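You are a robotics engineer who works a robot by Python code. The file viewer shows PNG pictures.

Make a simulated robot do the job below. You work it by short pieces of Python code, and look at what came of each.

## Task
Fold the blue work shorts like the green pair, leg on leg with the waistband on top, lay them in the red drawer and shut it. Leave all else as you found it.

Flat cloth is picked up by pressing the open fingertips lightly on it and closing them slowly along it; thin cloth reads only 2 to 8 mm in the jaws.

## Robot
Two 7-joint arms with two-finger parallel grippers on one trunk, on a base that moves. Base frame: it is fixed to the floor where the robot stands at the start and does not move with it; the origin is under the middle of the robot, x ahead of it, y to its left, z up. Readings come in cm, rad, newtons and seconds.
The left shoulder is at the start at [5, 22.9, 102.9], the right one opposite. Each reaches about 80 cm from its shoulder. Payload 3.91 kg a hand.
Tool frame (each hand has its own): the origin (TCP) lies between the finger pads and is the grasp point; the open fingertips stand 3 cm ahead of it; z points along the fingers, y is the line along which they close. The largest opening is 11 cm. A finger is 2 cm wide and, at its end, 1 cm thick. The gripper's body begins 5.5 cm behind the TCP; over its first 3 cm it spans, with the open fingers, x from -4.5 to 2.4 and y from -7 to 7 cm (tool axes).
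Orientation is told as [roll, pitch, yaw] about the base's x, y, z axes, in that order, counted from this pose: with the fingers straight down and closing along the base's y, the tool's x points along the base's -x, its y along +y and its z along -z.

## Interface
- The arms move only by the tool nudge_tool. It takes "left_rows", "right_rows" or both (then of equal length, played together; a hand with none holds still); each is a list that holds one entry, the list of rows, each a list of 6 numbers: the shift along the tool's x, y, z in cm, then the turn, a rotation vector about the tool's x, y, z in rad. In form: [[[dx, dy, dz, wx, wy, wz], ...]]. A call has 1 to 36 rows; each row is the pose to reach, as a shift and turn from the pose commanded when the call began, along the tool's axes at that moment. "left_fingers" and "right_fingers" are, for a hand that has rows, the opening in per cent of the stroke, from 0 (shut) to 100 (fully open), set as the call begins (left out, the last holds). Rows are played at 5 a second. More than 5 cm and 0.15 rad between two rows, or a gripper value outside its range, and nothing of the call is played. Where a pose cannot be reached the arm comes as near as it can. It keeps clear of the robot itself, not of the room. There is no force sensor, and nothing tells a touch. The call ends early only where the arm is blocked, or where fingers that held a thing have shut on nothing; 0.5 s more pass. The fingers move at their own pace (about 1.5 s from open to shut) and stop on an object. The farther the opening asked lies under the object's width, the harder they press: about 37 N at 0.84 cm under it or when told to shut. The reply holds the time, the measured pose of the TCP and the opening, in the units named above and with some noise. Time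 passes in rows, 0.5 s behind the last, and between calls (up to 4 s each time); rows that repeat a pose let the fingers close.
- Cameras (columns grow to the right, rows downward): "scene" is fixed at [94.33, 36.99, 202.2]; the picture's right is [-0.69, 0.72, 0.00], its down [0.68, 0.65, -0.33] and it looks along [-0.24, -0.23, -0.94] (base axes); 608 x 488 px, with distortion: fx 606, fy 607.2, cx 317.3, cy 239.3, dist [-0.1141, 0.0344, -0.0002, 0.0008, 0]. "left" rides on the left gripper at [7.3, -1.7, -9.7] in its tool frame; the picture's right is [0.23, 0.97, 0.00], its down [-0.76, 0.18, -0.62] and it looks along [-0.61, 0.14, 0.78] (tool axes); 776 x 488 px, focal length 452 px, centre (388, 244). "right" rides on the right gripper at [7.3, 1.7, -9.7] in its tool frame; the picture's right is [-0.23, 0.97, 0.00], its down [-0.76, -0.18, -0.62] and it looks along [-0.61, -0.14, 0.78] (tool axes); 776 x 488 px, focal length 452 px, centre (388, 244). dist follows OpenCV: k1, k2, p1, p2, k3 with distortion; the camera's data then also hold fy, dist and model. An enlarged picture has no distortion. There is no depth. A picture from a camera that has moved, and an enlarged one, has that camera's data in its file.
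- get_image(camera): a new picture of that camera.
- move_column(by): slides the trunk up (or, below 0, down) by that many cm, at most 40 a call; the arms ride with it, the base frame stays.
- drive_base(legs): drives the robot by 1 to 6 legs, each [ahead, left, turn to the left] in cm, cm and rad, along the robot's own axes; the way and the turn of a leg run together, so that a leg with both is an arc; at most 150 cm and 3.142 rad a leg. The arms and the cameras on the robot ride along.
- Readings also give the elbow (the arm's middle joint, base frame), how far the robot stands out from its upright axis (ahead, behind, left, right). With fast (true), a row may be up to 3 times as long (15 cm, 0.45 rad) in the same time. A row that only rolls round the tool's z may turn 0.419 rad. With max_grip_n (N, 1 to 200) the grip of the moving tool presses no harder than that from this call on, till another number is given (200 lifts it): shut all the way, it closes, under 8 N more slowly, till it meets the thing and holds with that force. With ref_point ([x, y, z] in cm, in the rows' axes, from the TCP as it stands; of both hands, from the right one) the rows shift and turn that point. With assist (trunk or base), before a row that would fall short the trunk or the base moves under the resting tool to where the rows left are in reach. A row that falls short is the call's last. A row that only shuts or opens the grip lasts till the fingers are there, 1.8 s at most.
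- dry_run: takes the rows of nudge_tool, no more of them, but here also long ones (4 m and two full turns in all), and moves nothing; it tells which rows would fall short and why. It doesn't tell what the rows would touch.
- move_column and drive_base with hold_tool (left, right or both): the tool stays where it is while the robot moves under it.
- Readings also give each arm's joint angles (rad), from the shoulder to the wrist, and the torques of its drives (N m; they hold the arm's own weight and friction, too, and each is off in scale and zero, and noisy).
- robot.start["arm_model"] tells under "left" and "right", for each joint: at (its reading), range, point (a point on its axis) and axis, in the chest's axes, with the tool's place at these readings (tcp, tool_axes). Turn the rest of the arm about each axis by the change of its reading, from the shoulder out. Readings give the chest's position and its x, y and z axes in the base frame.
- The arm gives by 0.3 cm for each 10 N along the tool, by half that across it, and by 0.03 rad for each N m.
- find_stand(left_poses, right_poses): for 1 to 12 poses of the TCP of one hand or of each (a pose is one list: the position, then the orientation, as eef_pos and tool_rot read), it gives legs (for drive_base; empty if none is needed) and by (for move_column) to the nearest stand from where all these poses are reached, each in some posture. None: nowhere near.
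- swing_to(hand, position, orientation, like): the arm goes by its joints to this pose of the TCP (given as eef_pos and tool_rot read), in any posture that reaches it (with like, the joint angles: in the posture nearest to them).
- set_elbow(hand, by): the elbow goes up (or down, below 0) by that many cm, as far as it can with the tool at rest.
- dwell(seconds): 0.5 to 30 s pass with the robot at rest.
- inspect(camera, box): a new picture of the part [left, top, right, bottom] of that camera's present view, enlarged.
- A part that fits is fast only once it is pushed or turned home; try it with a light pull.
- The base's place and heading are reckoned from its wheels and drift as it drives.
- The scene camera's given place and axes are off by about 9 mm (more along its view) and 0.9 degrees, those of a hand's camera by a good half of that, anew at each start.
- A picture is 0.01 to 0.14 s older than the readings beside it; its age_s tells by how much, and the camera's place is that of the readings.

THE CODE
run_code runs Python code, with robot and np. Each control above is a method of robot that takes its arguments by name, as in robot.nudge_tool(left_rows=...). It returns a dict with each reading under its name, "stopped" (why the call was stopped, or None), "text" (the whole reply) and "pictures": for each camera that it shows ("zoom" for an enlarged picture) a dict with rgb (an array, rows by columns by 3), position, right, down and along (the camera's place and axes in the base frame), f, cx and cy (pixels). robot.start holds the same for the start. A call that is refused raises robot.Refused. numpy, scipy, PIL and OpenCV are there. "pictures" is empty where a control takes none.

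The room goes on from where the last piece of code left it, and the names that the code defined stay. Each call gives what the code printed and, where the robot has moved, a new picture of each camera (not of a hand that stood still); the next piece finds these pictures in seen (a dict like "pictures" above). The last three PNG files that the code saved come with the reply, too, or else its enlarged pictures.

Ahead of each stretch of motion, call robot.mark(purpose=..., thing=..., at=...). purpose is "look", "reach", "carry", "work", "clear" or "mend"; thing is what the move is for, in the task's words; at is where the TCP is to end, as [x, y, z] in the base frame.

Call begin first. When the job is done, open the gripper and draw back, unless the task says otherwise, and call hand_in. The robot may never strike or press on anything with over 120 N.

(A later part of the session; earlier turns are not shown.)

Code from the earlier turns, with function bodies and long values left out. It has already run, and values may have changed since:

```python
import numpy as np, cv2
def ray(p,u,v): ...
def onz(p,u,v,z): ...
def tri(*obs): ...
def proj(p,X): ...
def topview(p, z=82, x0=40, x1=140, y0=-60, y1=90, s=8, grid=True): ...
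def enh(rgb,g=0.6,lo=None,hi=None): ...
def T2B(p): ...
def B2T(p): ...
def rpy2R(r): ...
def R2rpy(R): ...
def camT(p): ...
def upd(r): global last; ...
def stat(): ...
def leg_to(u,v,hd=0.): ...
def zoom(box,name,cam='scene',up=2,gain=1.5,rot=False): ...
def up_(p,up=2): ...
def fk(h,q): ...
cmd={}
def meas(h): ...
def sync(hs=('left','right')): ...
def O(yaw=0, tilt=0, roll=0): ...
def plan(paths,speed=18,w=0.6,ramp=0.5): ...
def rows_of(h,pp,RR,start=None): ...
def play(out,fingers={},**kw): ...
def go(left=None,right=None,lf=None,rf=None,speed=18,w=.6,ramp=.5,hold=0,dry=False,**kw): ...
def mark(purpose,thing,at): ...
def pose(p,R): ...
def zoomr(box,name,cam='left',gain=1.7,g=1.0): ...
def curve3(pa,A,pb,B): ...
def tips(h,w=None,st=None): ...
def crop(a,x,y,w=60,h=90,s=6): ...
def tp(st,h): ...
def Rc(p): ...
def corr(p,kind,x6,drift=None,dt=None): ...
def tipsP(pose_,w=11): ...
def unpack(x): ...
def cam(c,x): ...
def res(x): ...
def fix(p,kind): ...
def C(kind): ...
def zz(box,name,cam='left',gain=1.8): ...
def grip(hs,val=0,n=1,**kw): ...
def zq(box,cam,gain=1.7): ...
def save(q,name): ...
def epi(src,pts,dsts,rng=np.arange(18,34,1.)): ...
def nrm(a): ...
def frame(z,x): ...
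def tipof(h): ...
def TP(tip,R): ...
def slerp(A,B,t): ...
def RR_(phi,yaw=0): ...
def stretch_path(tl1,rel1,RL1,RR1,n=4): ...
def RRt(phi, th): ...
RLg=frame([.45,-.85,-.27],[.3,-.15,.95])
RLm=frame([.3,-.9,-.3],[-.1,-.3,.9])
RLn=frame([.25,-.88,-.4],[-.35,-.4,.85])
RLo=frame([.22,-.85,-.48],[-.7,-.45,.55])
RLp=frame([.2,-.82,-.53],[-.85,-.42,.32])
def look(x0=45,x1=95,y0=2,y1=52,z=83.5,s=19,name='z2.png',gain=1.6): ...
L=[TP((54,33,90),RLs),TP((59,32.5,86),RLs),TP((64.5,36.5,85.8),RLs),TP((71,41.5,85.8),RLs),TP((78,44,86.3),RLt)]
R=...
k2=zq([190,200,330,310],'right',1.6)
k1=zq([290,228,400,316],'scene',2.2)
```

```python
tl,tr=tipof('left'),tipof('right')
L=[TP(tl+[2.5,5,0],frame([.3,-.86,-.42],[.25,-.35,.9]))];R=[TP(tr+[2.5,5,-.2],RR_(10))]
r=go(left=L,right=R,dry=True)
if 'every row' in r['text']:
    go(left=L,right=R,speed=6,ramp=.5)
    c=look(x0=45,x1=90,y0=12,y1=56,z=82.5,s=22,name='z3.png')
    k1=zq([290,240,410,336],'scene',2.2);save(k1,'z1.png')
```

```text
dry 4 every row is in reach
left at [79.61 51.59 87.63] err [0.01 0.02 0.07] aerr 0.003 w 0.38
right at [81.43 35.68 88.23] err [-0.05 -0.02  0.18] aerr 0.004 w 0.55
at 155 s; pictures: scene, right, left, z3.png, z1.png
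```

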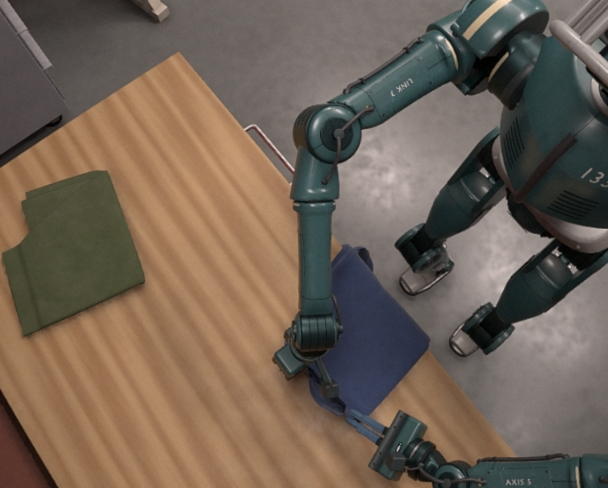

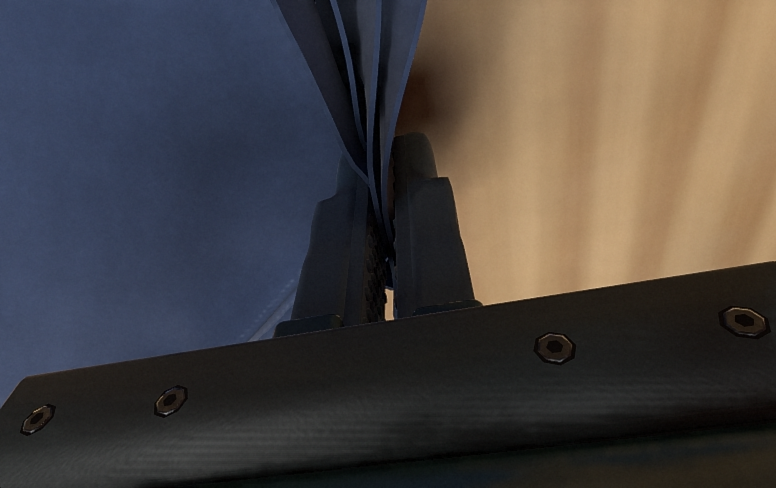

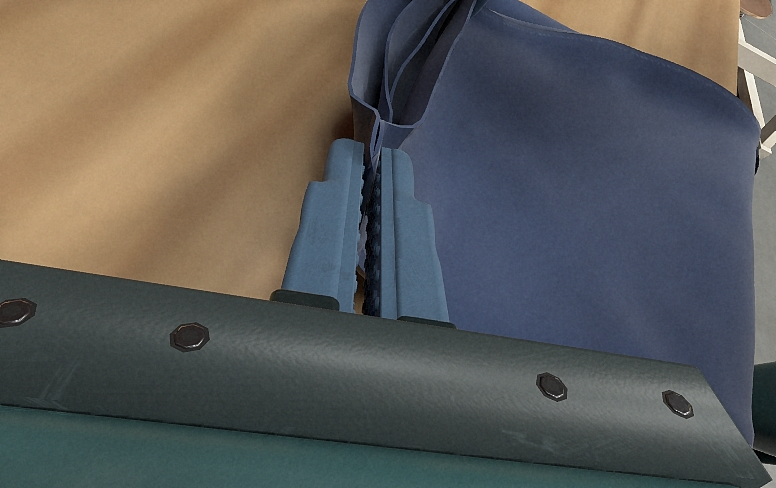

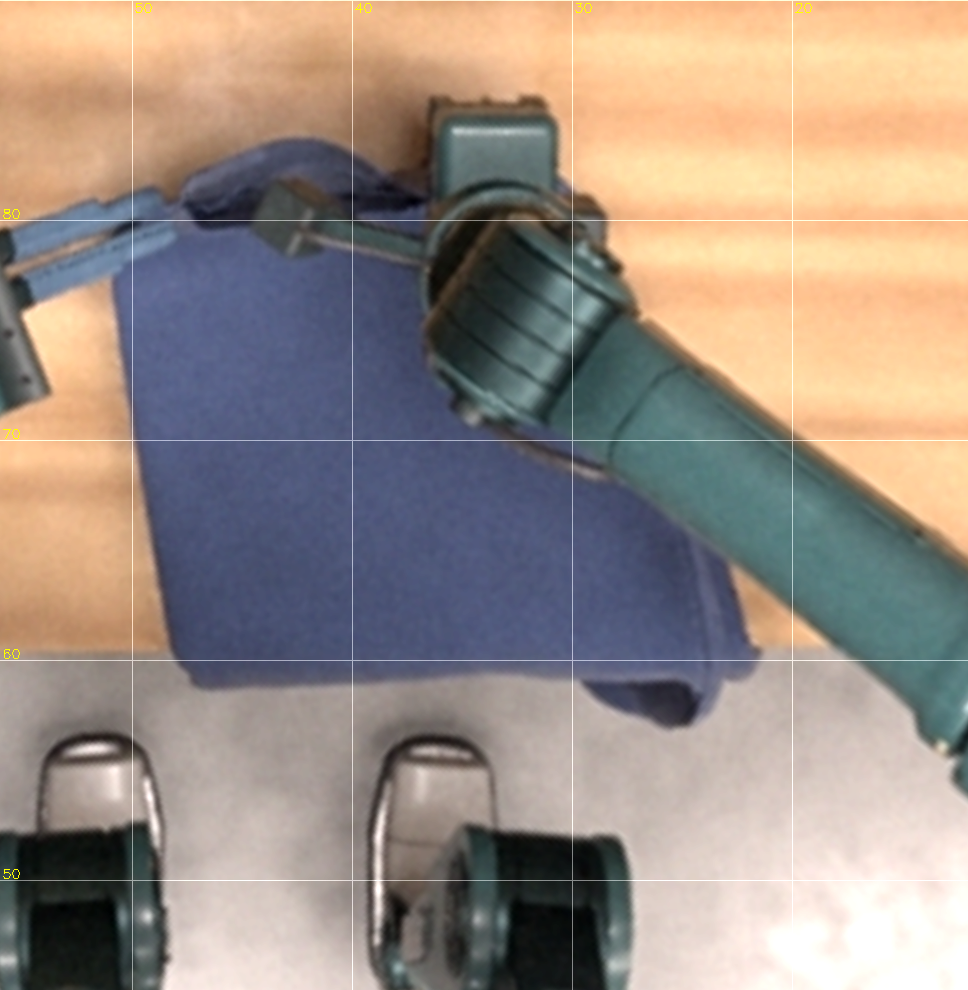

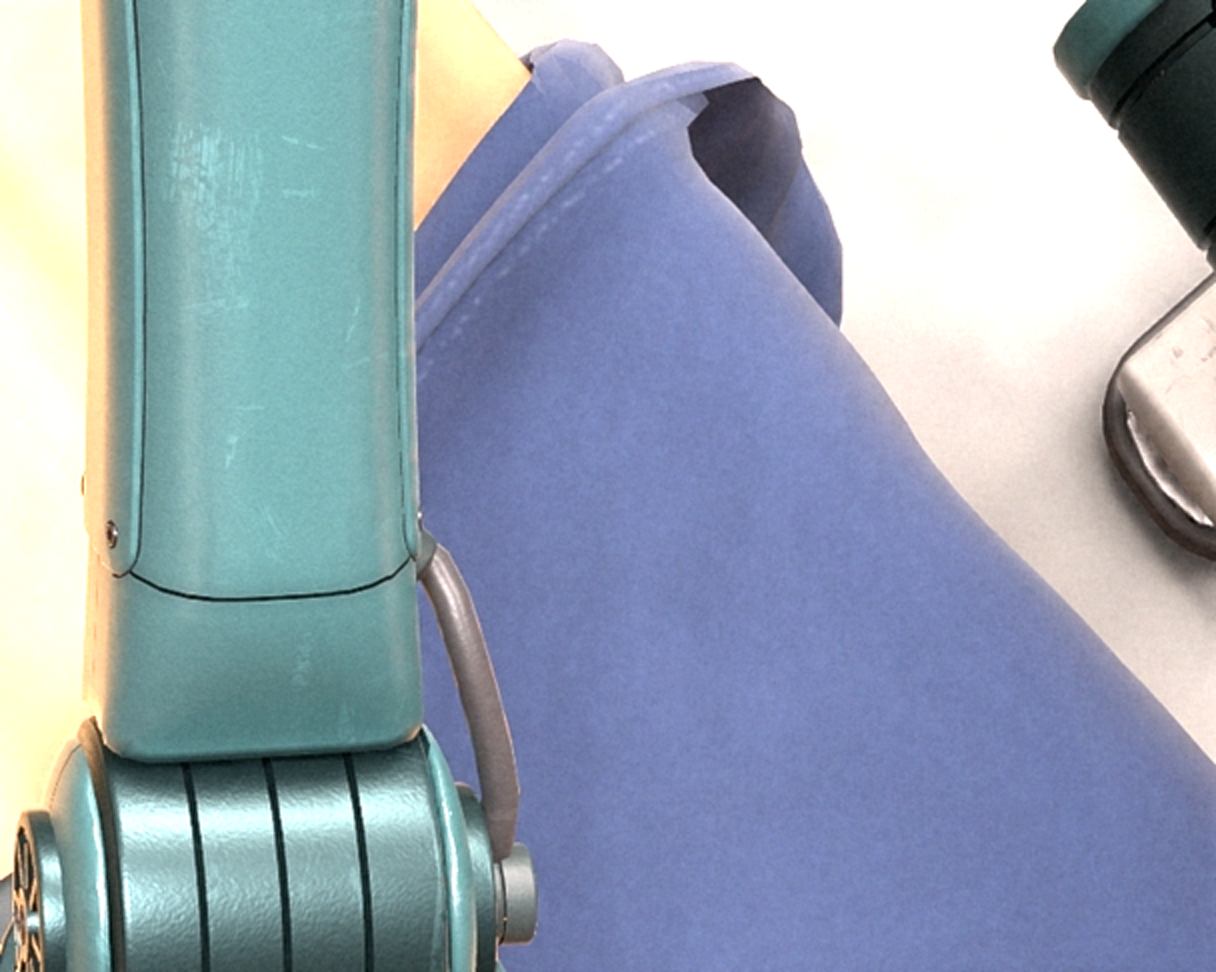

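```python
tl,tr=tipof('left'),tipof('right')
L=[TP(tl+[1.5,-2.2,0],None or cmd['left'][1])];R=[TP(tr+[2.2,-2.1,0],RR_(14))]
r=go(left=L,right=R,dry=True)
if 'every row' in r['text']:
    go(left=L,right=R,speed=6,ramp=.5)
    upd(robot.drive_base(legs=[[14,0,0]]));sync();stat()
    c=look(x0=48,x1=108,y0=5,y1=60,z=82.5,s=16,name='z3.png')
    k1=zq([270,230,440,370],'scene',2.2);save(k1,'z1.png')
```

```text
dry 2 every row is in reach
left at [81.07 49.41 87.63] err [-0.04  0.04  0.07] aerr 0.004 w 0.38
right at [83.35 33.6  88.11] err [-0.12  0.    0.1 ] aerr 0.006 w 0.55
left T [95.2  49.4  87.59] rpy [0.26 1.13 2.19] w 0.38 elb [ 67.56  79.44 110.89] q [1.147, 0.641, -1.756, 1.194, -0.147, 0.539, -1.766]
right T [97.53 33.62 88.09] rpy [ 0.24  0.   -1.57] w 0.55 elb [ 74.99  14.65 121.5 ] q [1.597, 0.117, -2.208, 1.108, -1.471, 0.885, -0.543]
base T [38.89 39.8 ] 0.0 chest z 121.9 stopped None t 158.0 [63.0, 30.0, 46.0, 32.0]
at 158 s; pictures: scene, right, left, z3.png, z1.png
```

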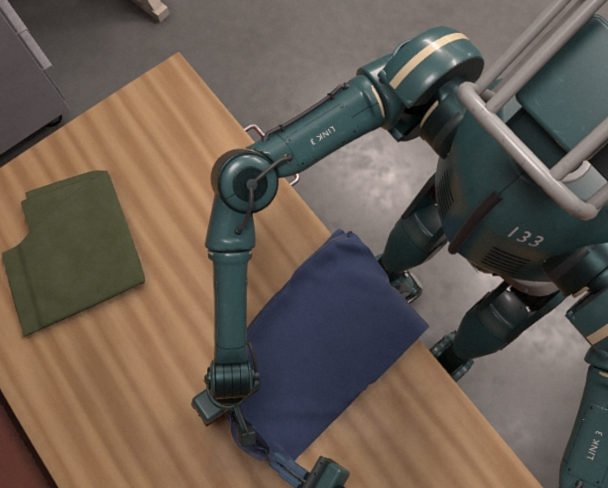

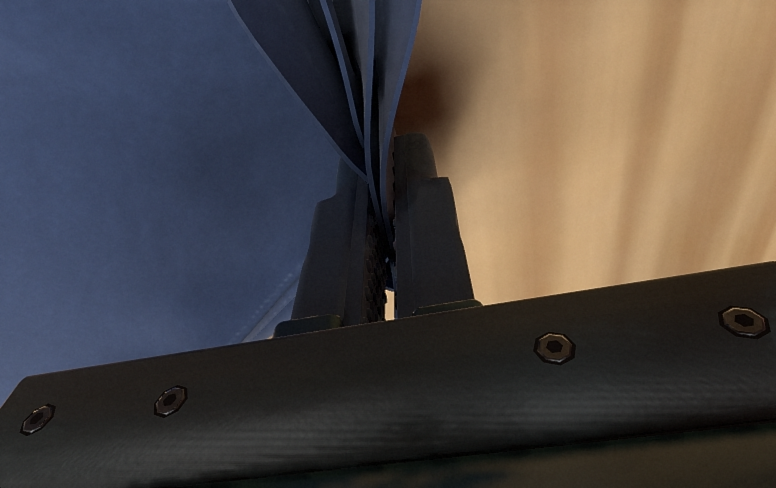

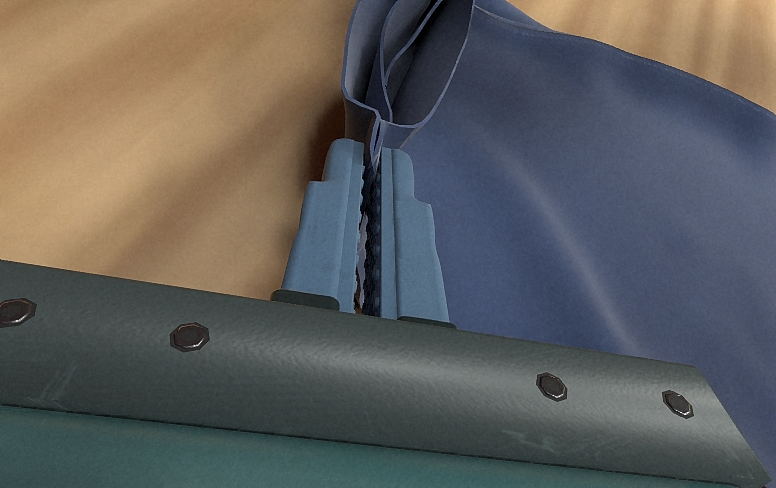

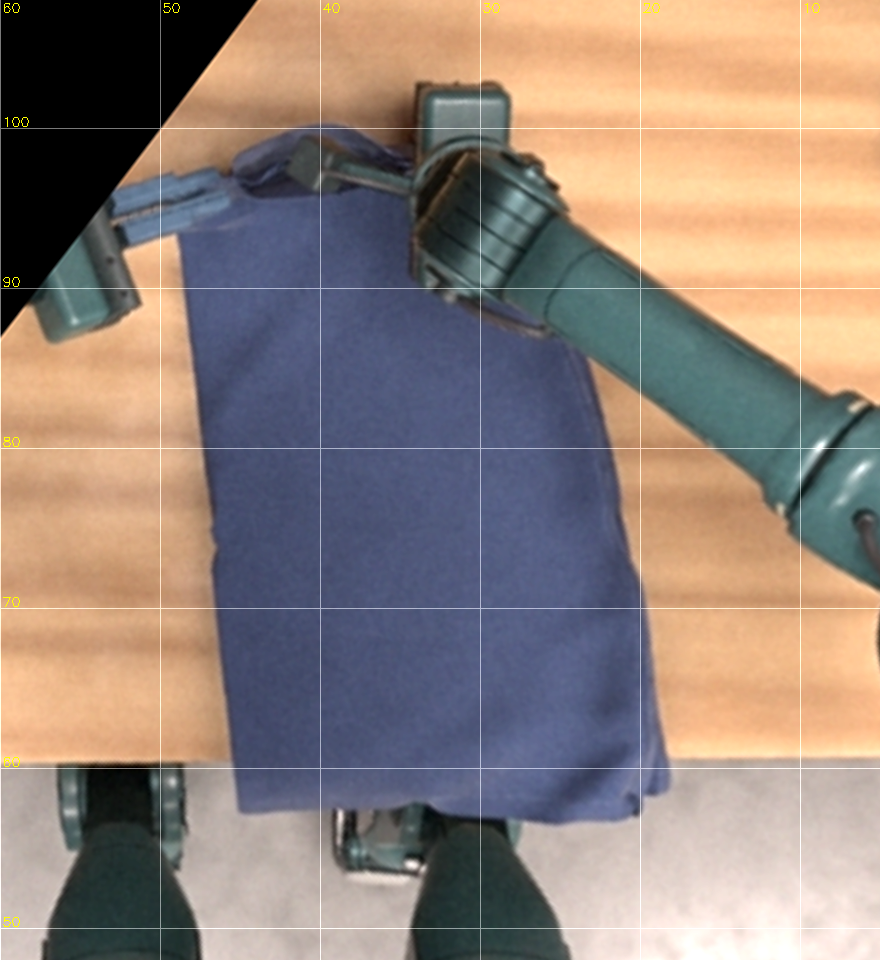

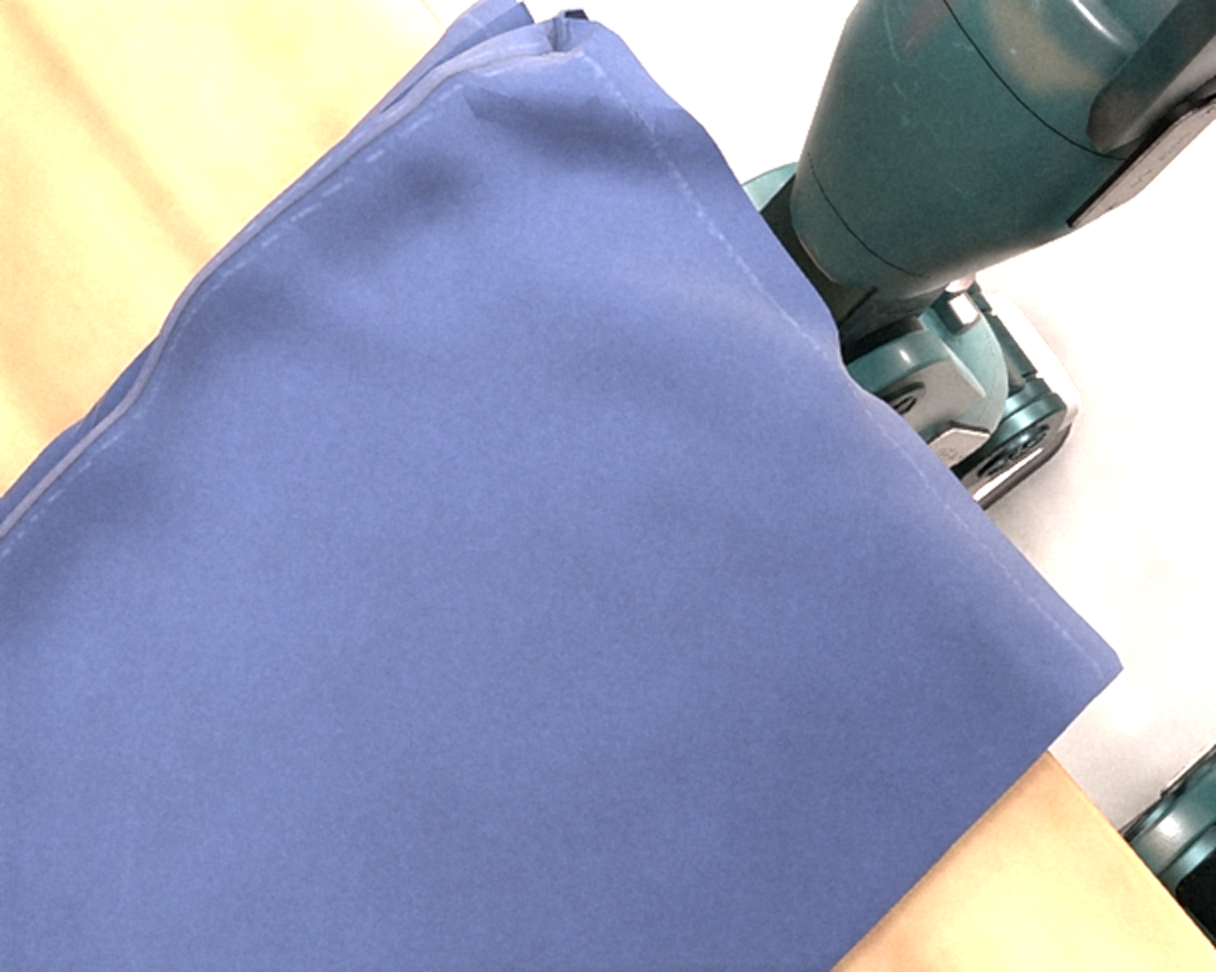

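```python
tl,tr=tipof('left'),tipof('right');print(tl,tr)
L=[TP(tl+[7.5,-.2,.8],RLg)];R=[TP(tr+[7.2,-.2,1.2],RR_(26))]
L2=[TP((99,46.2,93.5),RLg),TP((92,45.6,98),RLm)];R2=[TP((100.5,33,93.7),RR_(24)),TP((93.2,32.3,98.5),RR_(20))]
r=go(left=L+L2,right=R+R2,dry=True)
if 'every row' in r['text']:
    mark('work','blue work shorts (lay flat)',L[-1][0])
    go(left=L,right=R,speed=8,ramp=.5)
    c=look(x0=52,x1=112,y0=5,y1=60,z=82.5,s=16,name='z3.png')
    mark('work','blue work shorts (fold waistband over)',(58,45,87))
    go(left=L2,right=R2,speed=10,ramp=.5)
    upd(robot.drive_base(legs=[[-14,0,0]]));sync();stat()
    k1=zq([210,240,430,440],'scene',2.2);save(k1,'z1.png')
```

```text
[96.1  46.82 86.35] [98.26 33.62 85.18]
dry 11 every row is in reach
left at [102.25  49.21  88.05] err [-0.    0.04  0.09] aerr 0.003 w 0.38
right at [104.17  33.42  89.24] err [ 0.03 -0.01  0.16] aerr 0.008 w 0.55
left at [91.16 48.35 98.99] err [0.07 0.03 0.09] aerr 0.002 w 0.38
right at [ 92.21  32.31 101.43] err [0.03 0.01 0.11] aerr 0.007 w 0.52
left T [77.01 48.44 98.98] rpy [-0.57  1.21  1.3 ] w 0.38 elb [ 50.45  84.75 114.89] q [1.255, 0.86, -1.681, 1.623, -0.237, 0.412, -1.908]
right T [ 78.04  32.44 101.45] rpy [ 0.35  0.   -1.57] w 0.52 elb [ 58.41   8.4  131.6 ] q [1.939, 0.328, -2.143, 1.644, -1.599, 1.004, -0.25]
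base T [24.93 39.6 ] 0.006 chest z 121.85 stopped None t 165.1 [57.0, 30.0, 52.0, 38.0]
at 166 s; pictures: scene, right, left, z3.png, z1.png
```

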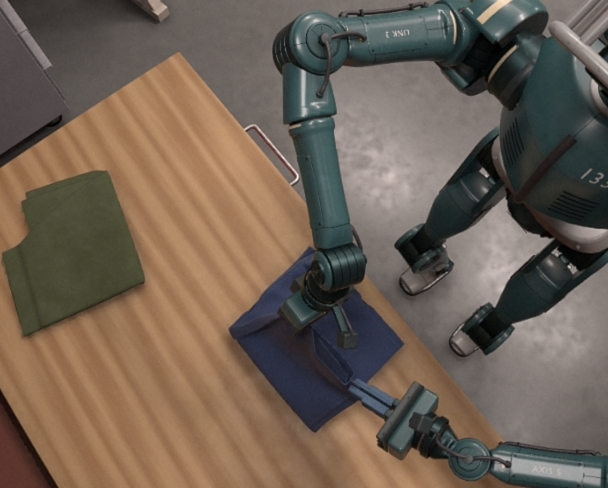

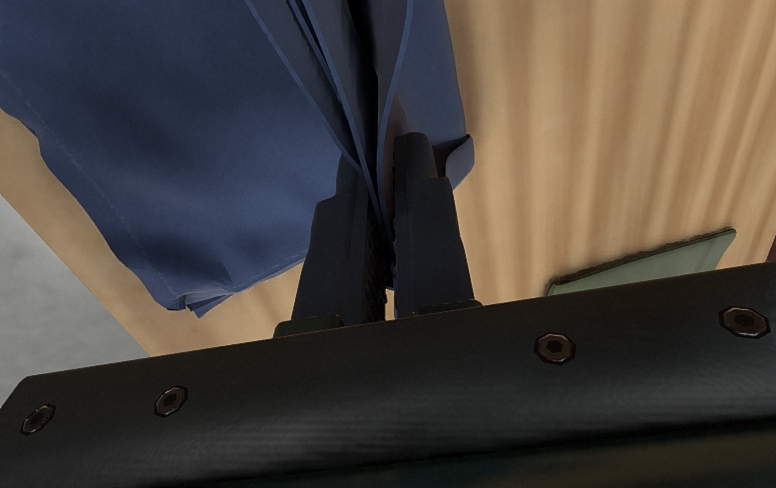

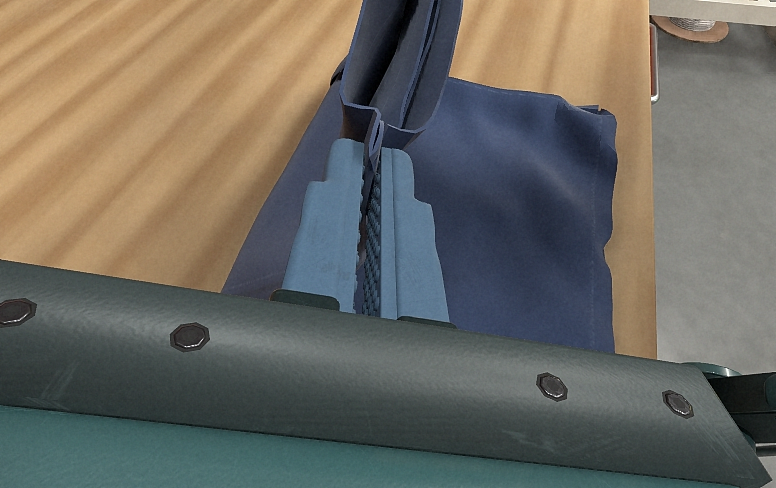

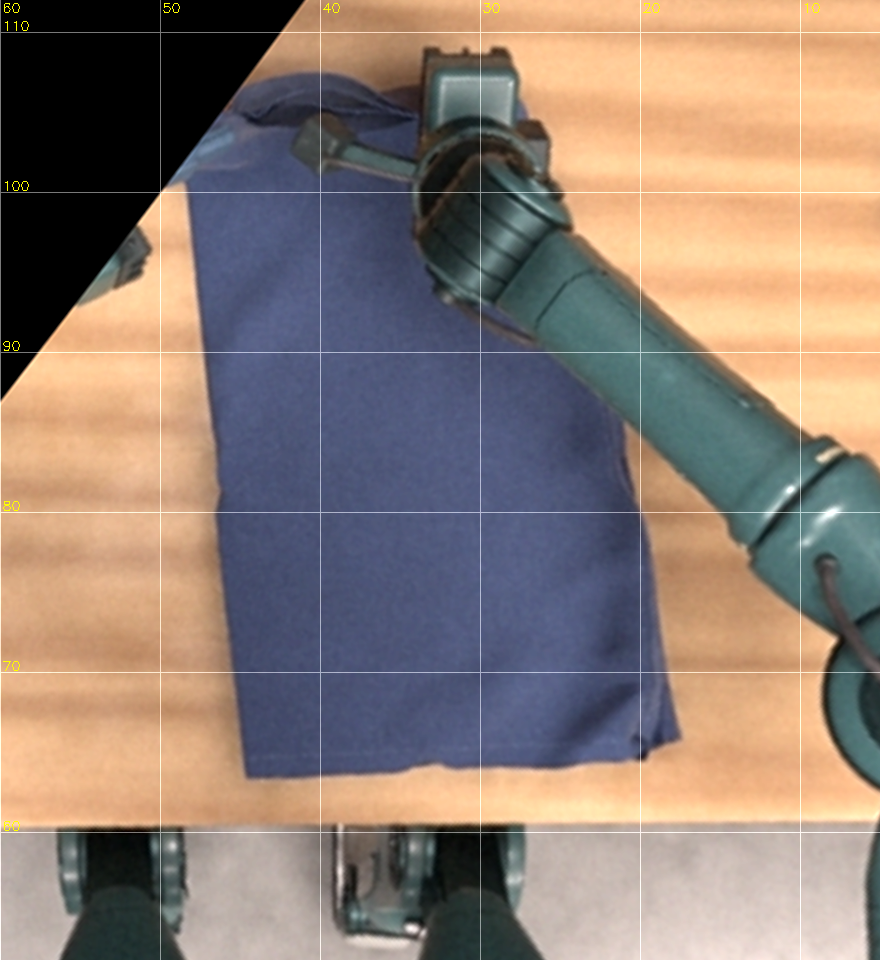

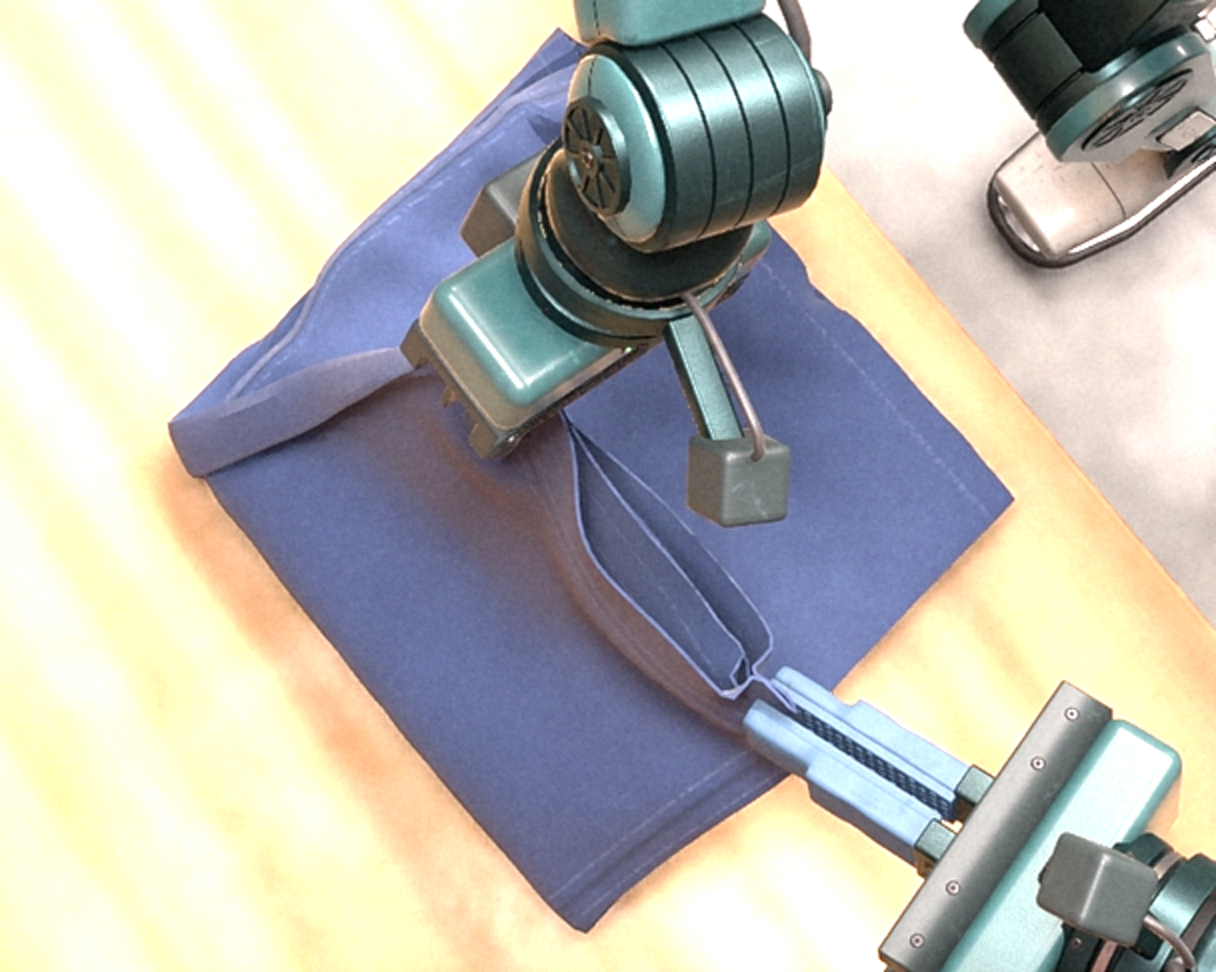

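```python
L=[TP((71,44.3,96),slerp(RLn,RLo,.5)),TP((63.3,43.2,90.3),RLo),TP((58.2,42.6,85.4),RLp)]
for ph in (32,26,20):
    Qe=RR_(ph,4)
    R=[TP((71.9,31,96.5),slerp(RR_(20),Qe,.3)),TP((64.2,29.9,90.6),slerp(RR_(20),Qe,.7)),TP((59.2,29.3,84.8),Qe)]
    r=go(left=L,right=R,dry=True,speed=9)
    if 'every row' in r['text']: break
if 'every row' in r['text']:
    mark('work','blue work shorts (fold waistband over)',L[-1][0])
    go(left=L,right=R,speed=[10,9,7],ramp=.6)
    look(y0=8,y1=58)
    k1=zq([240,230,440,410],'scene',2.0);save(k1,'z1.png')
stat()
```

```text
dry 17 every row is in reach
left at [57.5  45.05 87.04] err [-0.1  -0.01  0.04] aerr 0.005 w 0.38
right at [57.56 29.21 87.42] err [-0.05  0.02  0.08] aerr 0.006 w 0.55
left T [57.5  45.05 87.04] rpy [-0.97  0.33  0.46] w 0.38 elb [ 51.01  84.33 115.5 ] q [1.34, 0.829, -2.26, 2.082, -0.93, -0.175, -2.37]
right T [57.56 29.21 87.42] rpy [ 0.55  0.   -1.5 ] w 0.55 elb [ 58.89   5.55 119.4 ] q [1.536, 0.417, -2.34, 2.323, -2.698, 1.349, 0.641]
base T [25.   39.24] 0.002 chest z 121.82 stopped None t 170.0 [41.0, 30.0, 52.0, 41.0]
at 170 s; pictures: scene, right, left, z2.png, z1.png
```

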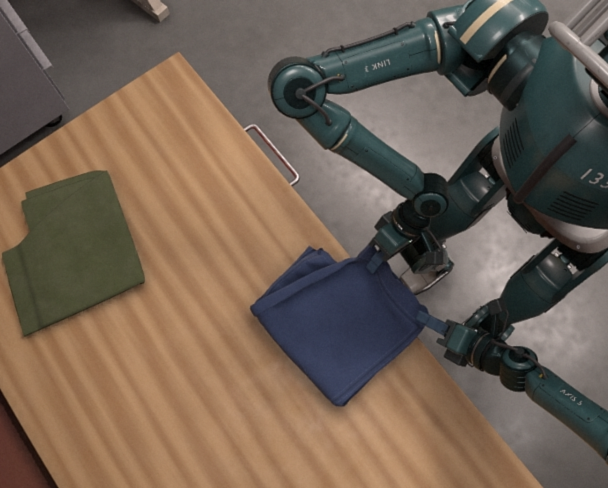

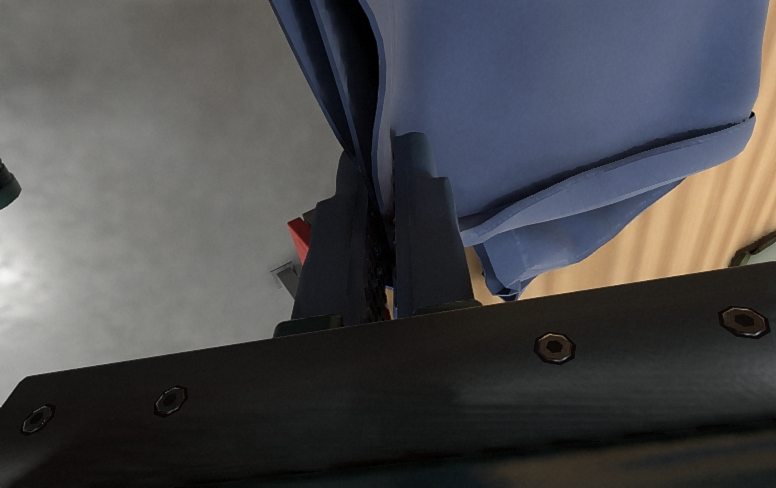

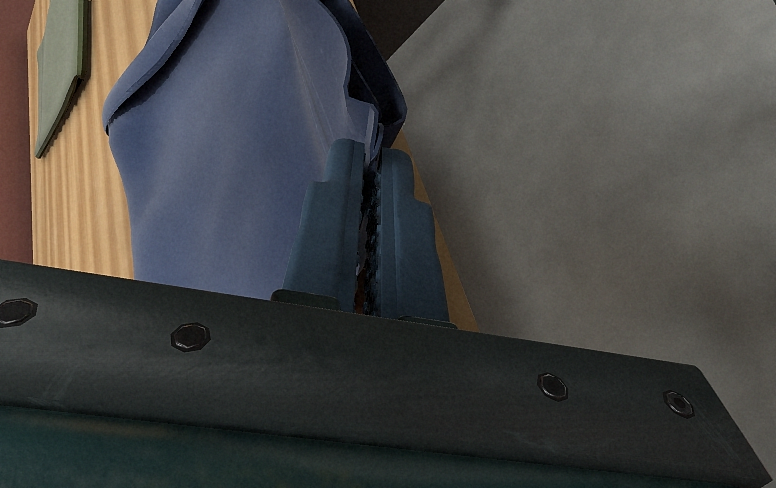

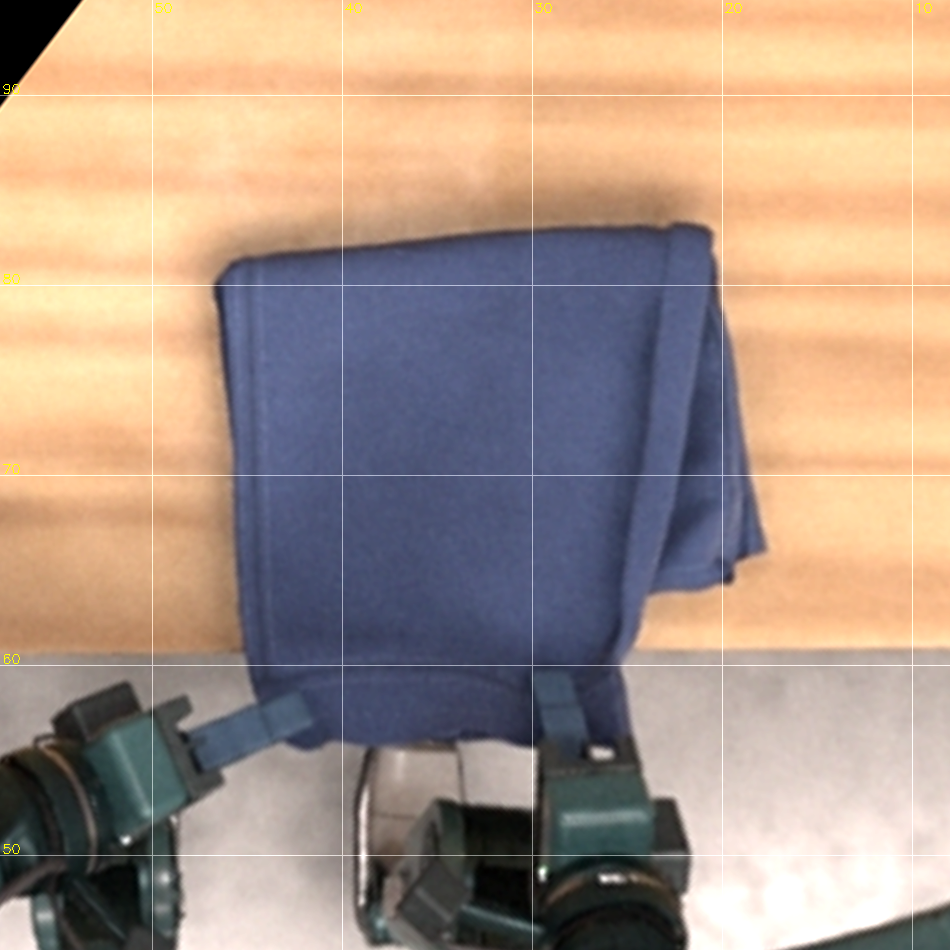

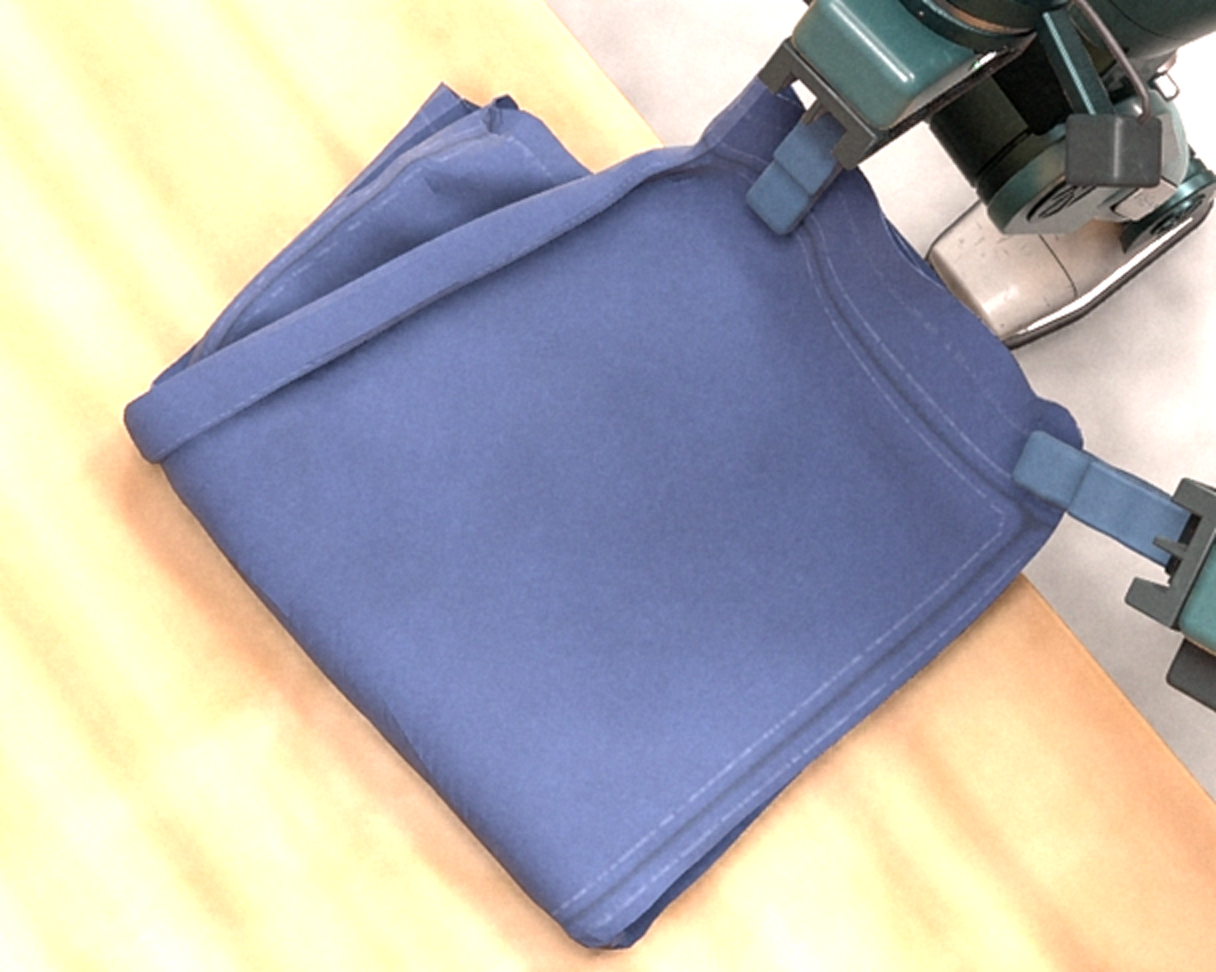

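```python
hz=zq([235,115,310,195],'scene',1.2);save(hz,'z1.png')
for u,v in [(254.5,126),(297.5,177.5),(276,152)]: print(onz(C('scene'),u,v,73.7))
def along(h,d): p,Q=cmd[h];return (p+d*Q[:,2],Q)
Rd=RR_(35);hb=np.array([56.2,-6,73.7]);ph_=hb-1.0*Rd[:,2]
pre=ph_-8*Rd[:,2]
pr,_=along('right',-7)
Rp=[(pr+[-1,0,0],cmd['right'][1]),((49,12,94),RR_(32)),(pre,Rd),(ph_,Rd),(ph_+[-20,0,0],Rd),(ph_+[-38,0,0],Rd)]
r=go(right=Rp,dry=True,speed=15)
```

```text
[ 56.3  -16.58  73.7 ]
[56.28  0.38 73.7 ]
[56.33 -7.89 73.7 ]
dry 34 right hand would fall short: row 4, 5, 6, 7, 8, 9, 10, 11, 12, 13, 14, 15, 16, 17, 18, 19, 20, 21, 22, 23, 24, 25, 26, 27, 28, 29, 30, 31, 32, 33, 34 (row 4: joint 4 at its end (1 is at the shoulder); short by 1.8 cm and 0.0 rad; another posture of the arm reaches the last pose; with assist the robot looks for a place from which the rows are in reach)
at 170 s; pictures: scene, z1.png
```

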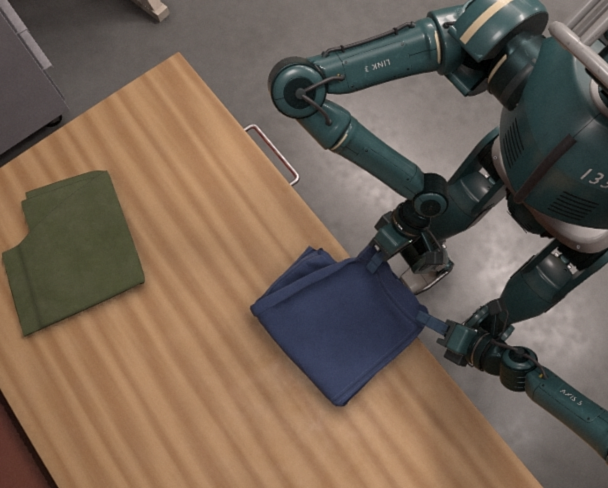

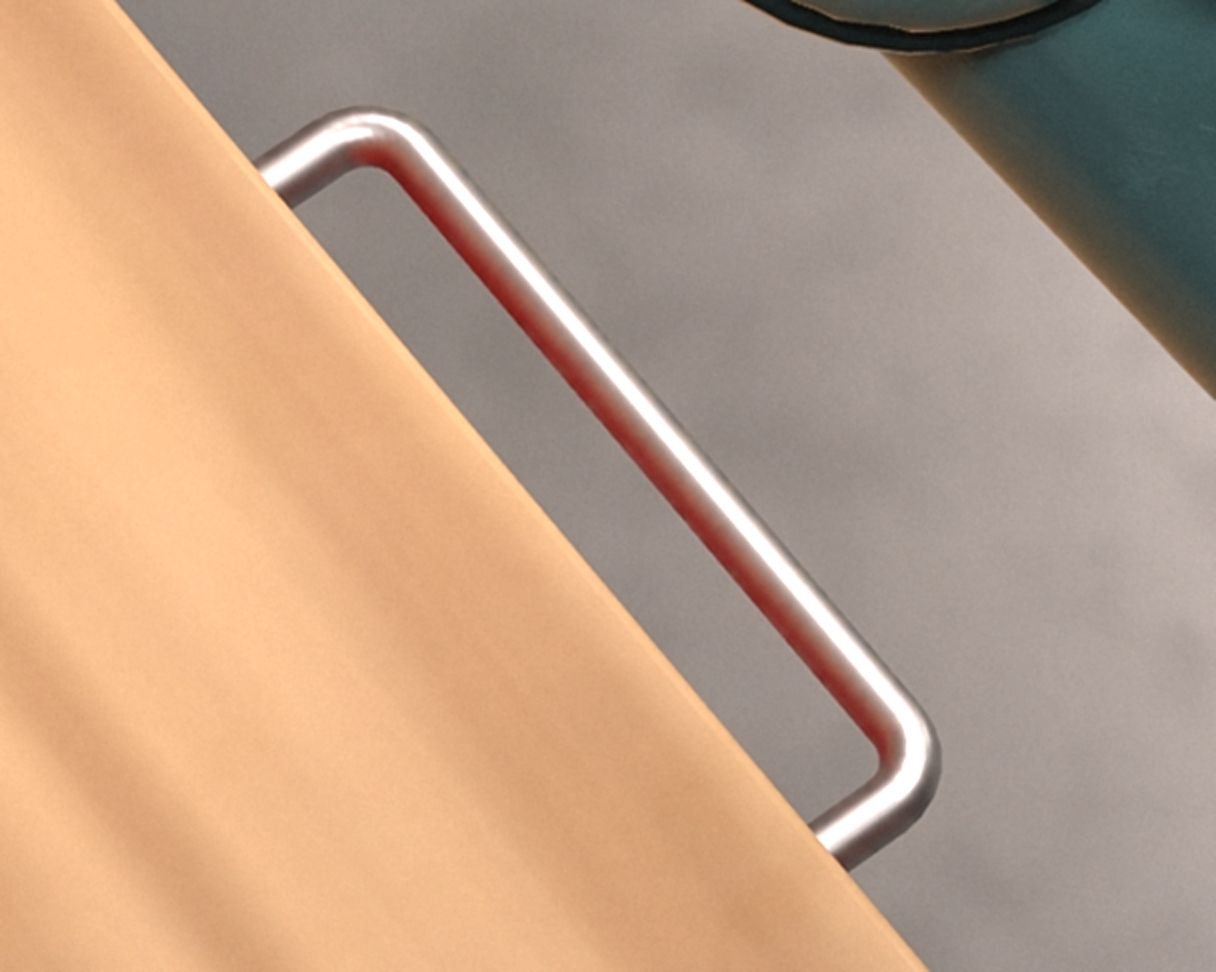

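```python
import inspect as _i
stat()
print(RLp)
```

```text
left T [57.5  45.05 87.04] rpy [-0.97  0.33  0.46] w 0.38 elb [ 51.01  84.33 115.5 ] q [1.34, 0.829, -2.26, 2.082, -0.93, -0.175, -2.37]
right T [57.56 29.21 87.42] rpy [ 0.55  0.   -1.5 ] w 0.55 elb [ 58.89   5.55 119.4 ] q [1.536, 0.417, -2.34, 2.323, -2.698, 1.349, 0.641]
base T [25.   39.24] 0.002 chest z 121.82 stopped None t 170.0 [41.0, 30.0, 52.0, 41.0]
[[-0.85 -0.49  0.2 ]
 [-0.42  0.39 -0.82]
 [ 0.32 -0.78 -0.53]]
at 170 s; pictures: none, as the robot has not moved
```

```python
c=look(40,100,-35,60,z=82.5,s=11,name='z2.png')
r=robot.get_image(camera='scene');save(r['pictures']['scene']['rgb'],'sc.png')
r=robot.get_image(camera='right');save(r['pictures']['right']['rgb'],'rt.png')
print(robot.start['arm_model']['right'])
```

```text
{'at': [1.93505, 0.57683, -1.44566, 1.79088, -1.18351, 1.80991, -1.85354], 'range': [[-1.15192, 2.96706], [-0.40143, 2.56563], [-2.56563, 2.56563], [0.03491, 2.51327], [-2.86234, 2.86234], [-2.00713, 2.00713], [-3.00197, 3.00197]], 'point': [[5.0, -16.46, 0.0], [5.0, -22.9, 0.0], [12.28, -27.97, 2.78], [30.2, -38.14, 9.87], [34.61, -29.91, 12.87], [40.3, -10.93, 17.7], [40.26, -10.91, 12.2]], 'axis': [[0.0, -1.0, 0.0], [0.3562, 0.0, -0.9344], [0.7832, -0.5454, 0.2986], [-0.4171, -0.1047, 0.9028], [0.2791, 0.9306, 0.2368], [-0.9584, 0.2852, 0.0086], [-0.0082, 0.0024, -1.0]], 'slides': [False, False, False, False, False, False, False], 'tcp': [40.15, -10.88, -1.3], 'tool_axes': [[-0.9999, 0.0065, 0.0082], [0.0065, 1.0, 0.0024], [-0.0082, 0.0024, -1.0]]}
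at 170 s; pictures: z2.png, sc.png, rt.png
```

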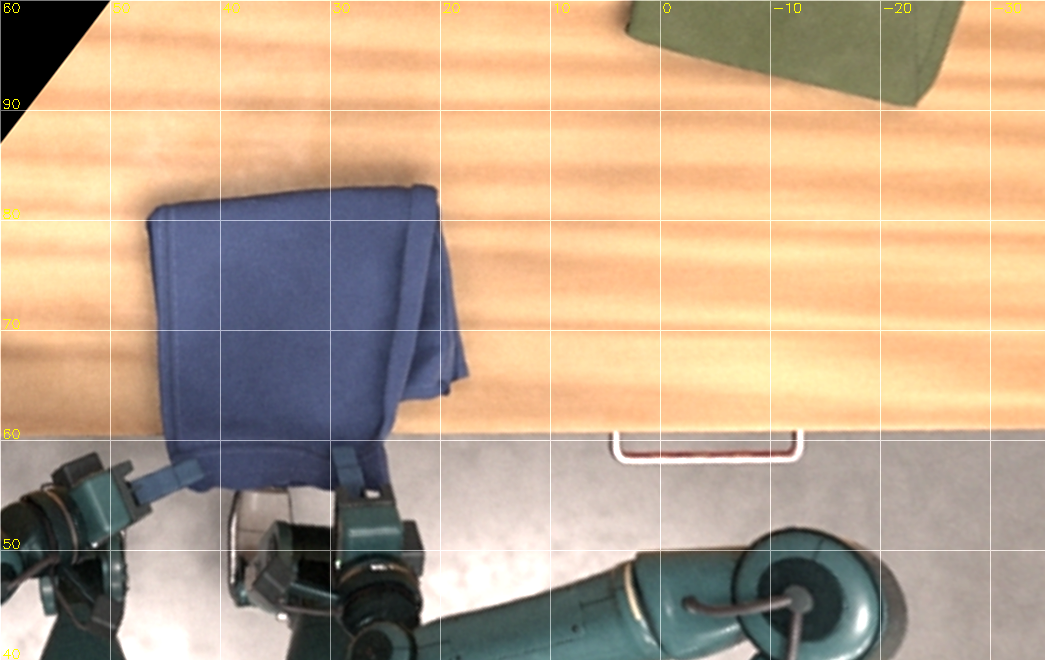

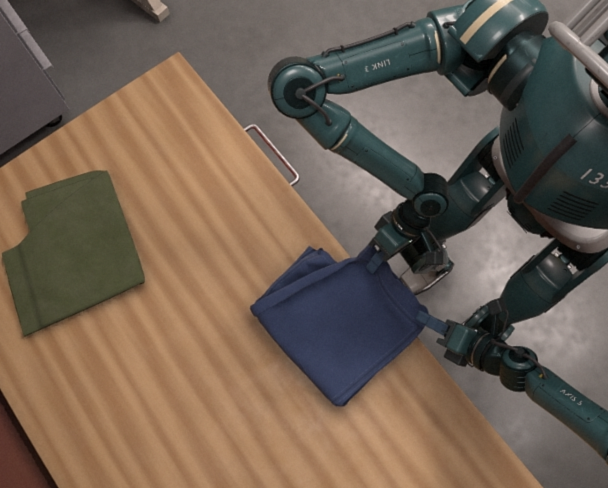

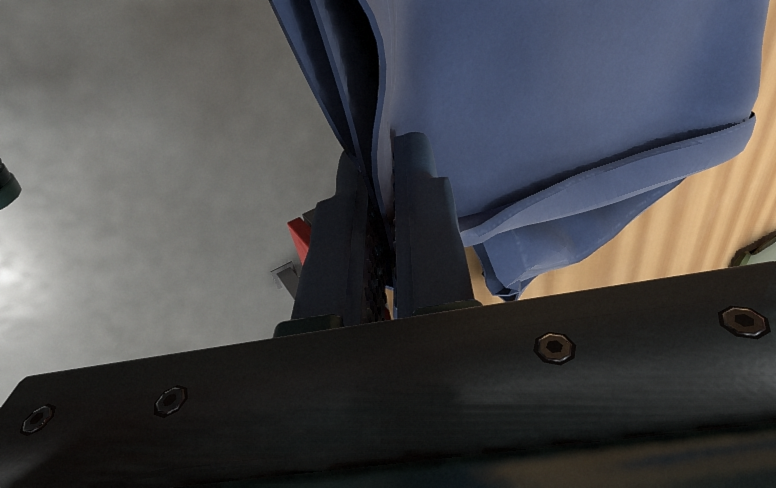

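```python
sync()
p0,Q0=cmd['right']
bar=np.array([56.3,-8.,73.7])
for phi in (35,45,60):
    Rh=RR_(phi);z=Rh[:,2]
    g=bar-0*z
    path=[(p0+np.array([-2,-4,3]),RR_(28,2)),(p0+np.array([-3.5,-12,5]),RR_(28,0)),(g-13*z+np.array([0,4,0]),Rh),(g-7*z,Rh),(g,Rh),(g+np.array([-20,0,0]),Rh),(g+np.array([-40,0,0]),Rh)]
    print(phi);go(right=path,dry=True)
```

```text
35
dry 28 right hand would fall short: row 4, 5, 6, 7, 8, 9, 10, 11, 12, 13, 14, 15, 16, 24, 25, 26, 27, 28 (row 4: joint 4 at its end (1 is at the shoulder); short by 3.0 cm and 0.017 rad; another posture of the arm reaches the last pose; with assist the robot looks for a place from which the rows are in reach)
45
dry 29 right hand would fall short: row 4, 5, 6, 7, 8, 9, 10, 11, 12, 13, 14, 15, 16, 17, 18, 19, 20, 21, 22, 23, 24, 25, 26, 27, 28, 29 (row 4: joint 4 at its end (1 is at the shoulder); short by 2.5 cm and 0.017 rad; another posture of the arm reaches the last pose; with assist the robot looks for a place from which the rows are in reach)
60
dry 29 right hand would fall short: row 4, 5, 6, 7, 8, 9, 10, 11, 12, 13, 14, 15, 16, 17, 18, 19, 20, 21, 22, 23, 24, 25, 26, 27, 28, 29 (row 4: joint 4 at its end (1 is at the shoulder); short by 2.8 cm and 0.017 rad; another posture of the arm reaches the last pose; with assist the robot looks for a place from which the rows are in reach)
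at 170 s; pictures: scene
```

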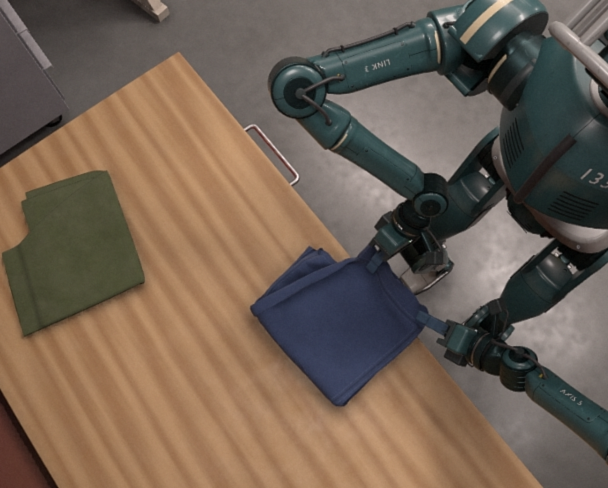

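```python
mark('clear','blue work shorts',[48.6,29.2,87.4])
grip(['left','right'],val=38)
r=upd(robot.drive_base(legs=[leg_to(16,39.3,0)]));sync();stat()
c=look(40,100,-5,60,z=82.5,s=15,name='z2.png')
```

```text
grip [('left', 4.18), ('right', 4.15)] None
left T [48.61 45.03 87.02] rpy [-0.97  0.33  0.45] w 4.18 elb [ 41.97  84.45 115.41] q [1.332, 0.831, -2.246, 2.073, -0.942, -0.154, -2.365]
right T [48.53 29.19 87.41] rpy [ 0.56  0.   -1.5 ] w 4.15 elb [ 49.82   5.56 119.3 ] q [1.532, 0.417, -2.342, 2.323, -2.705, 1.353, 0.642]
base T [16.11 39.67] -0.001 chest z 121.81 stopped None t 172.3 [41.0, 30.0, 52.0, 41.0]
at 172 s; pictures: scene, right, left, z2.png
```

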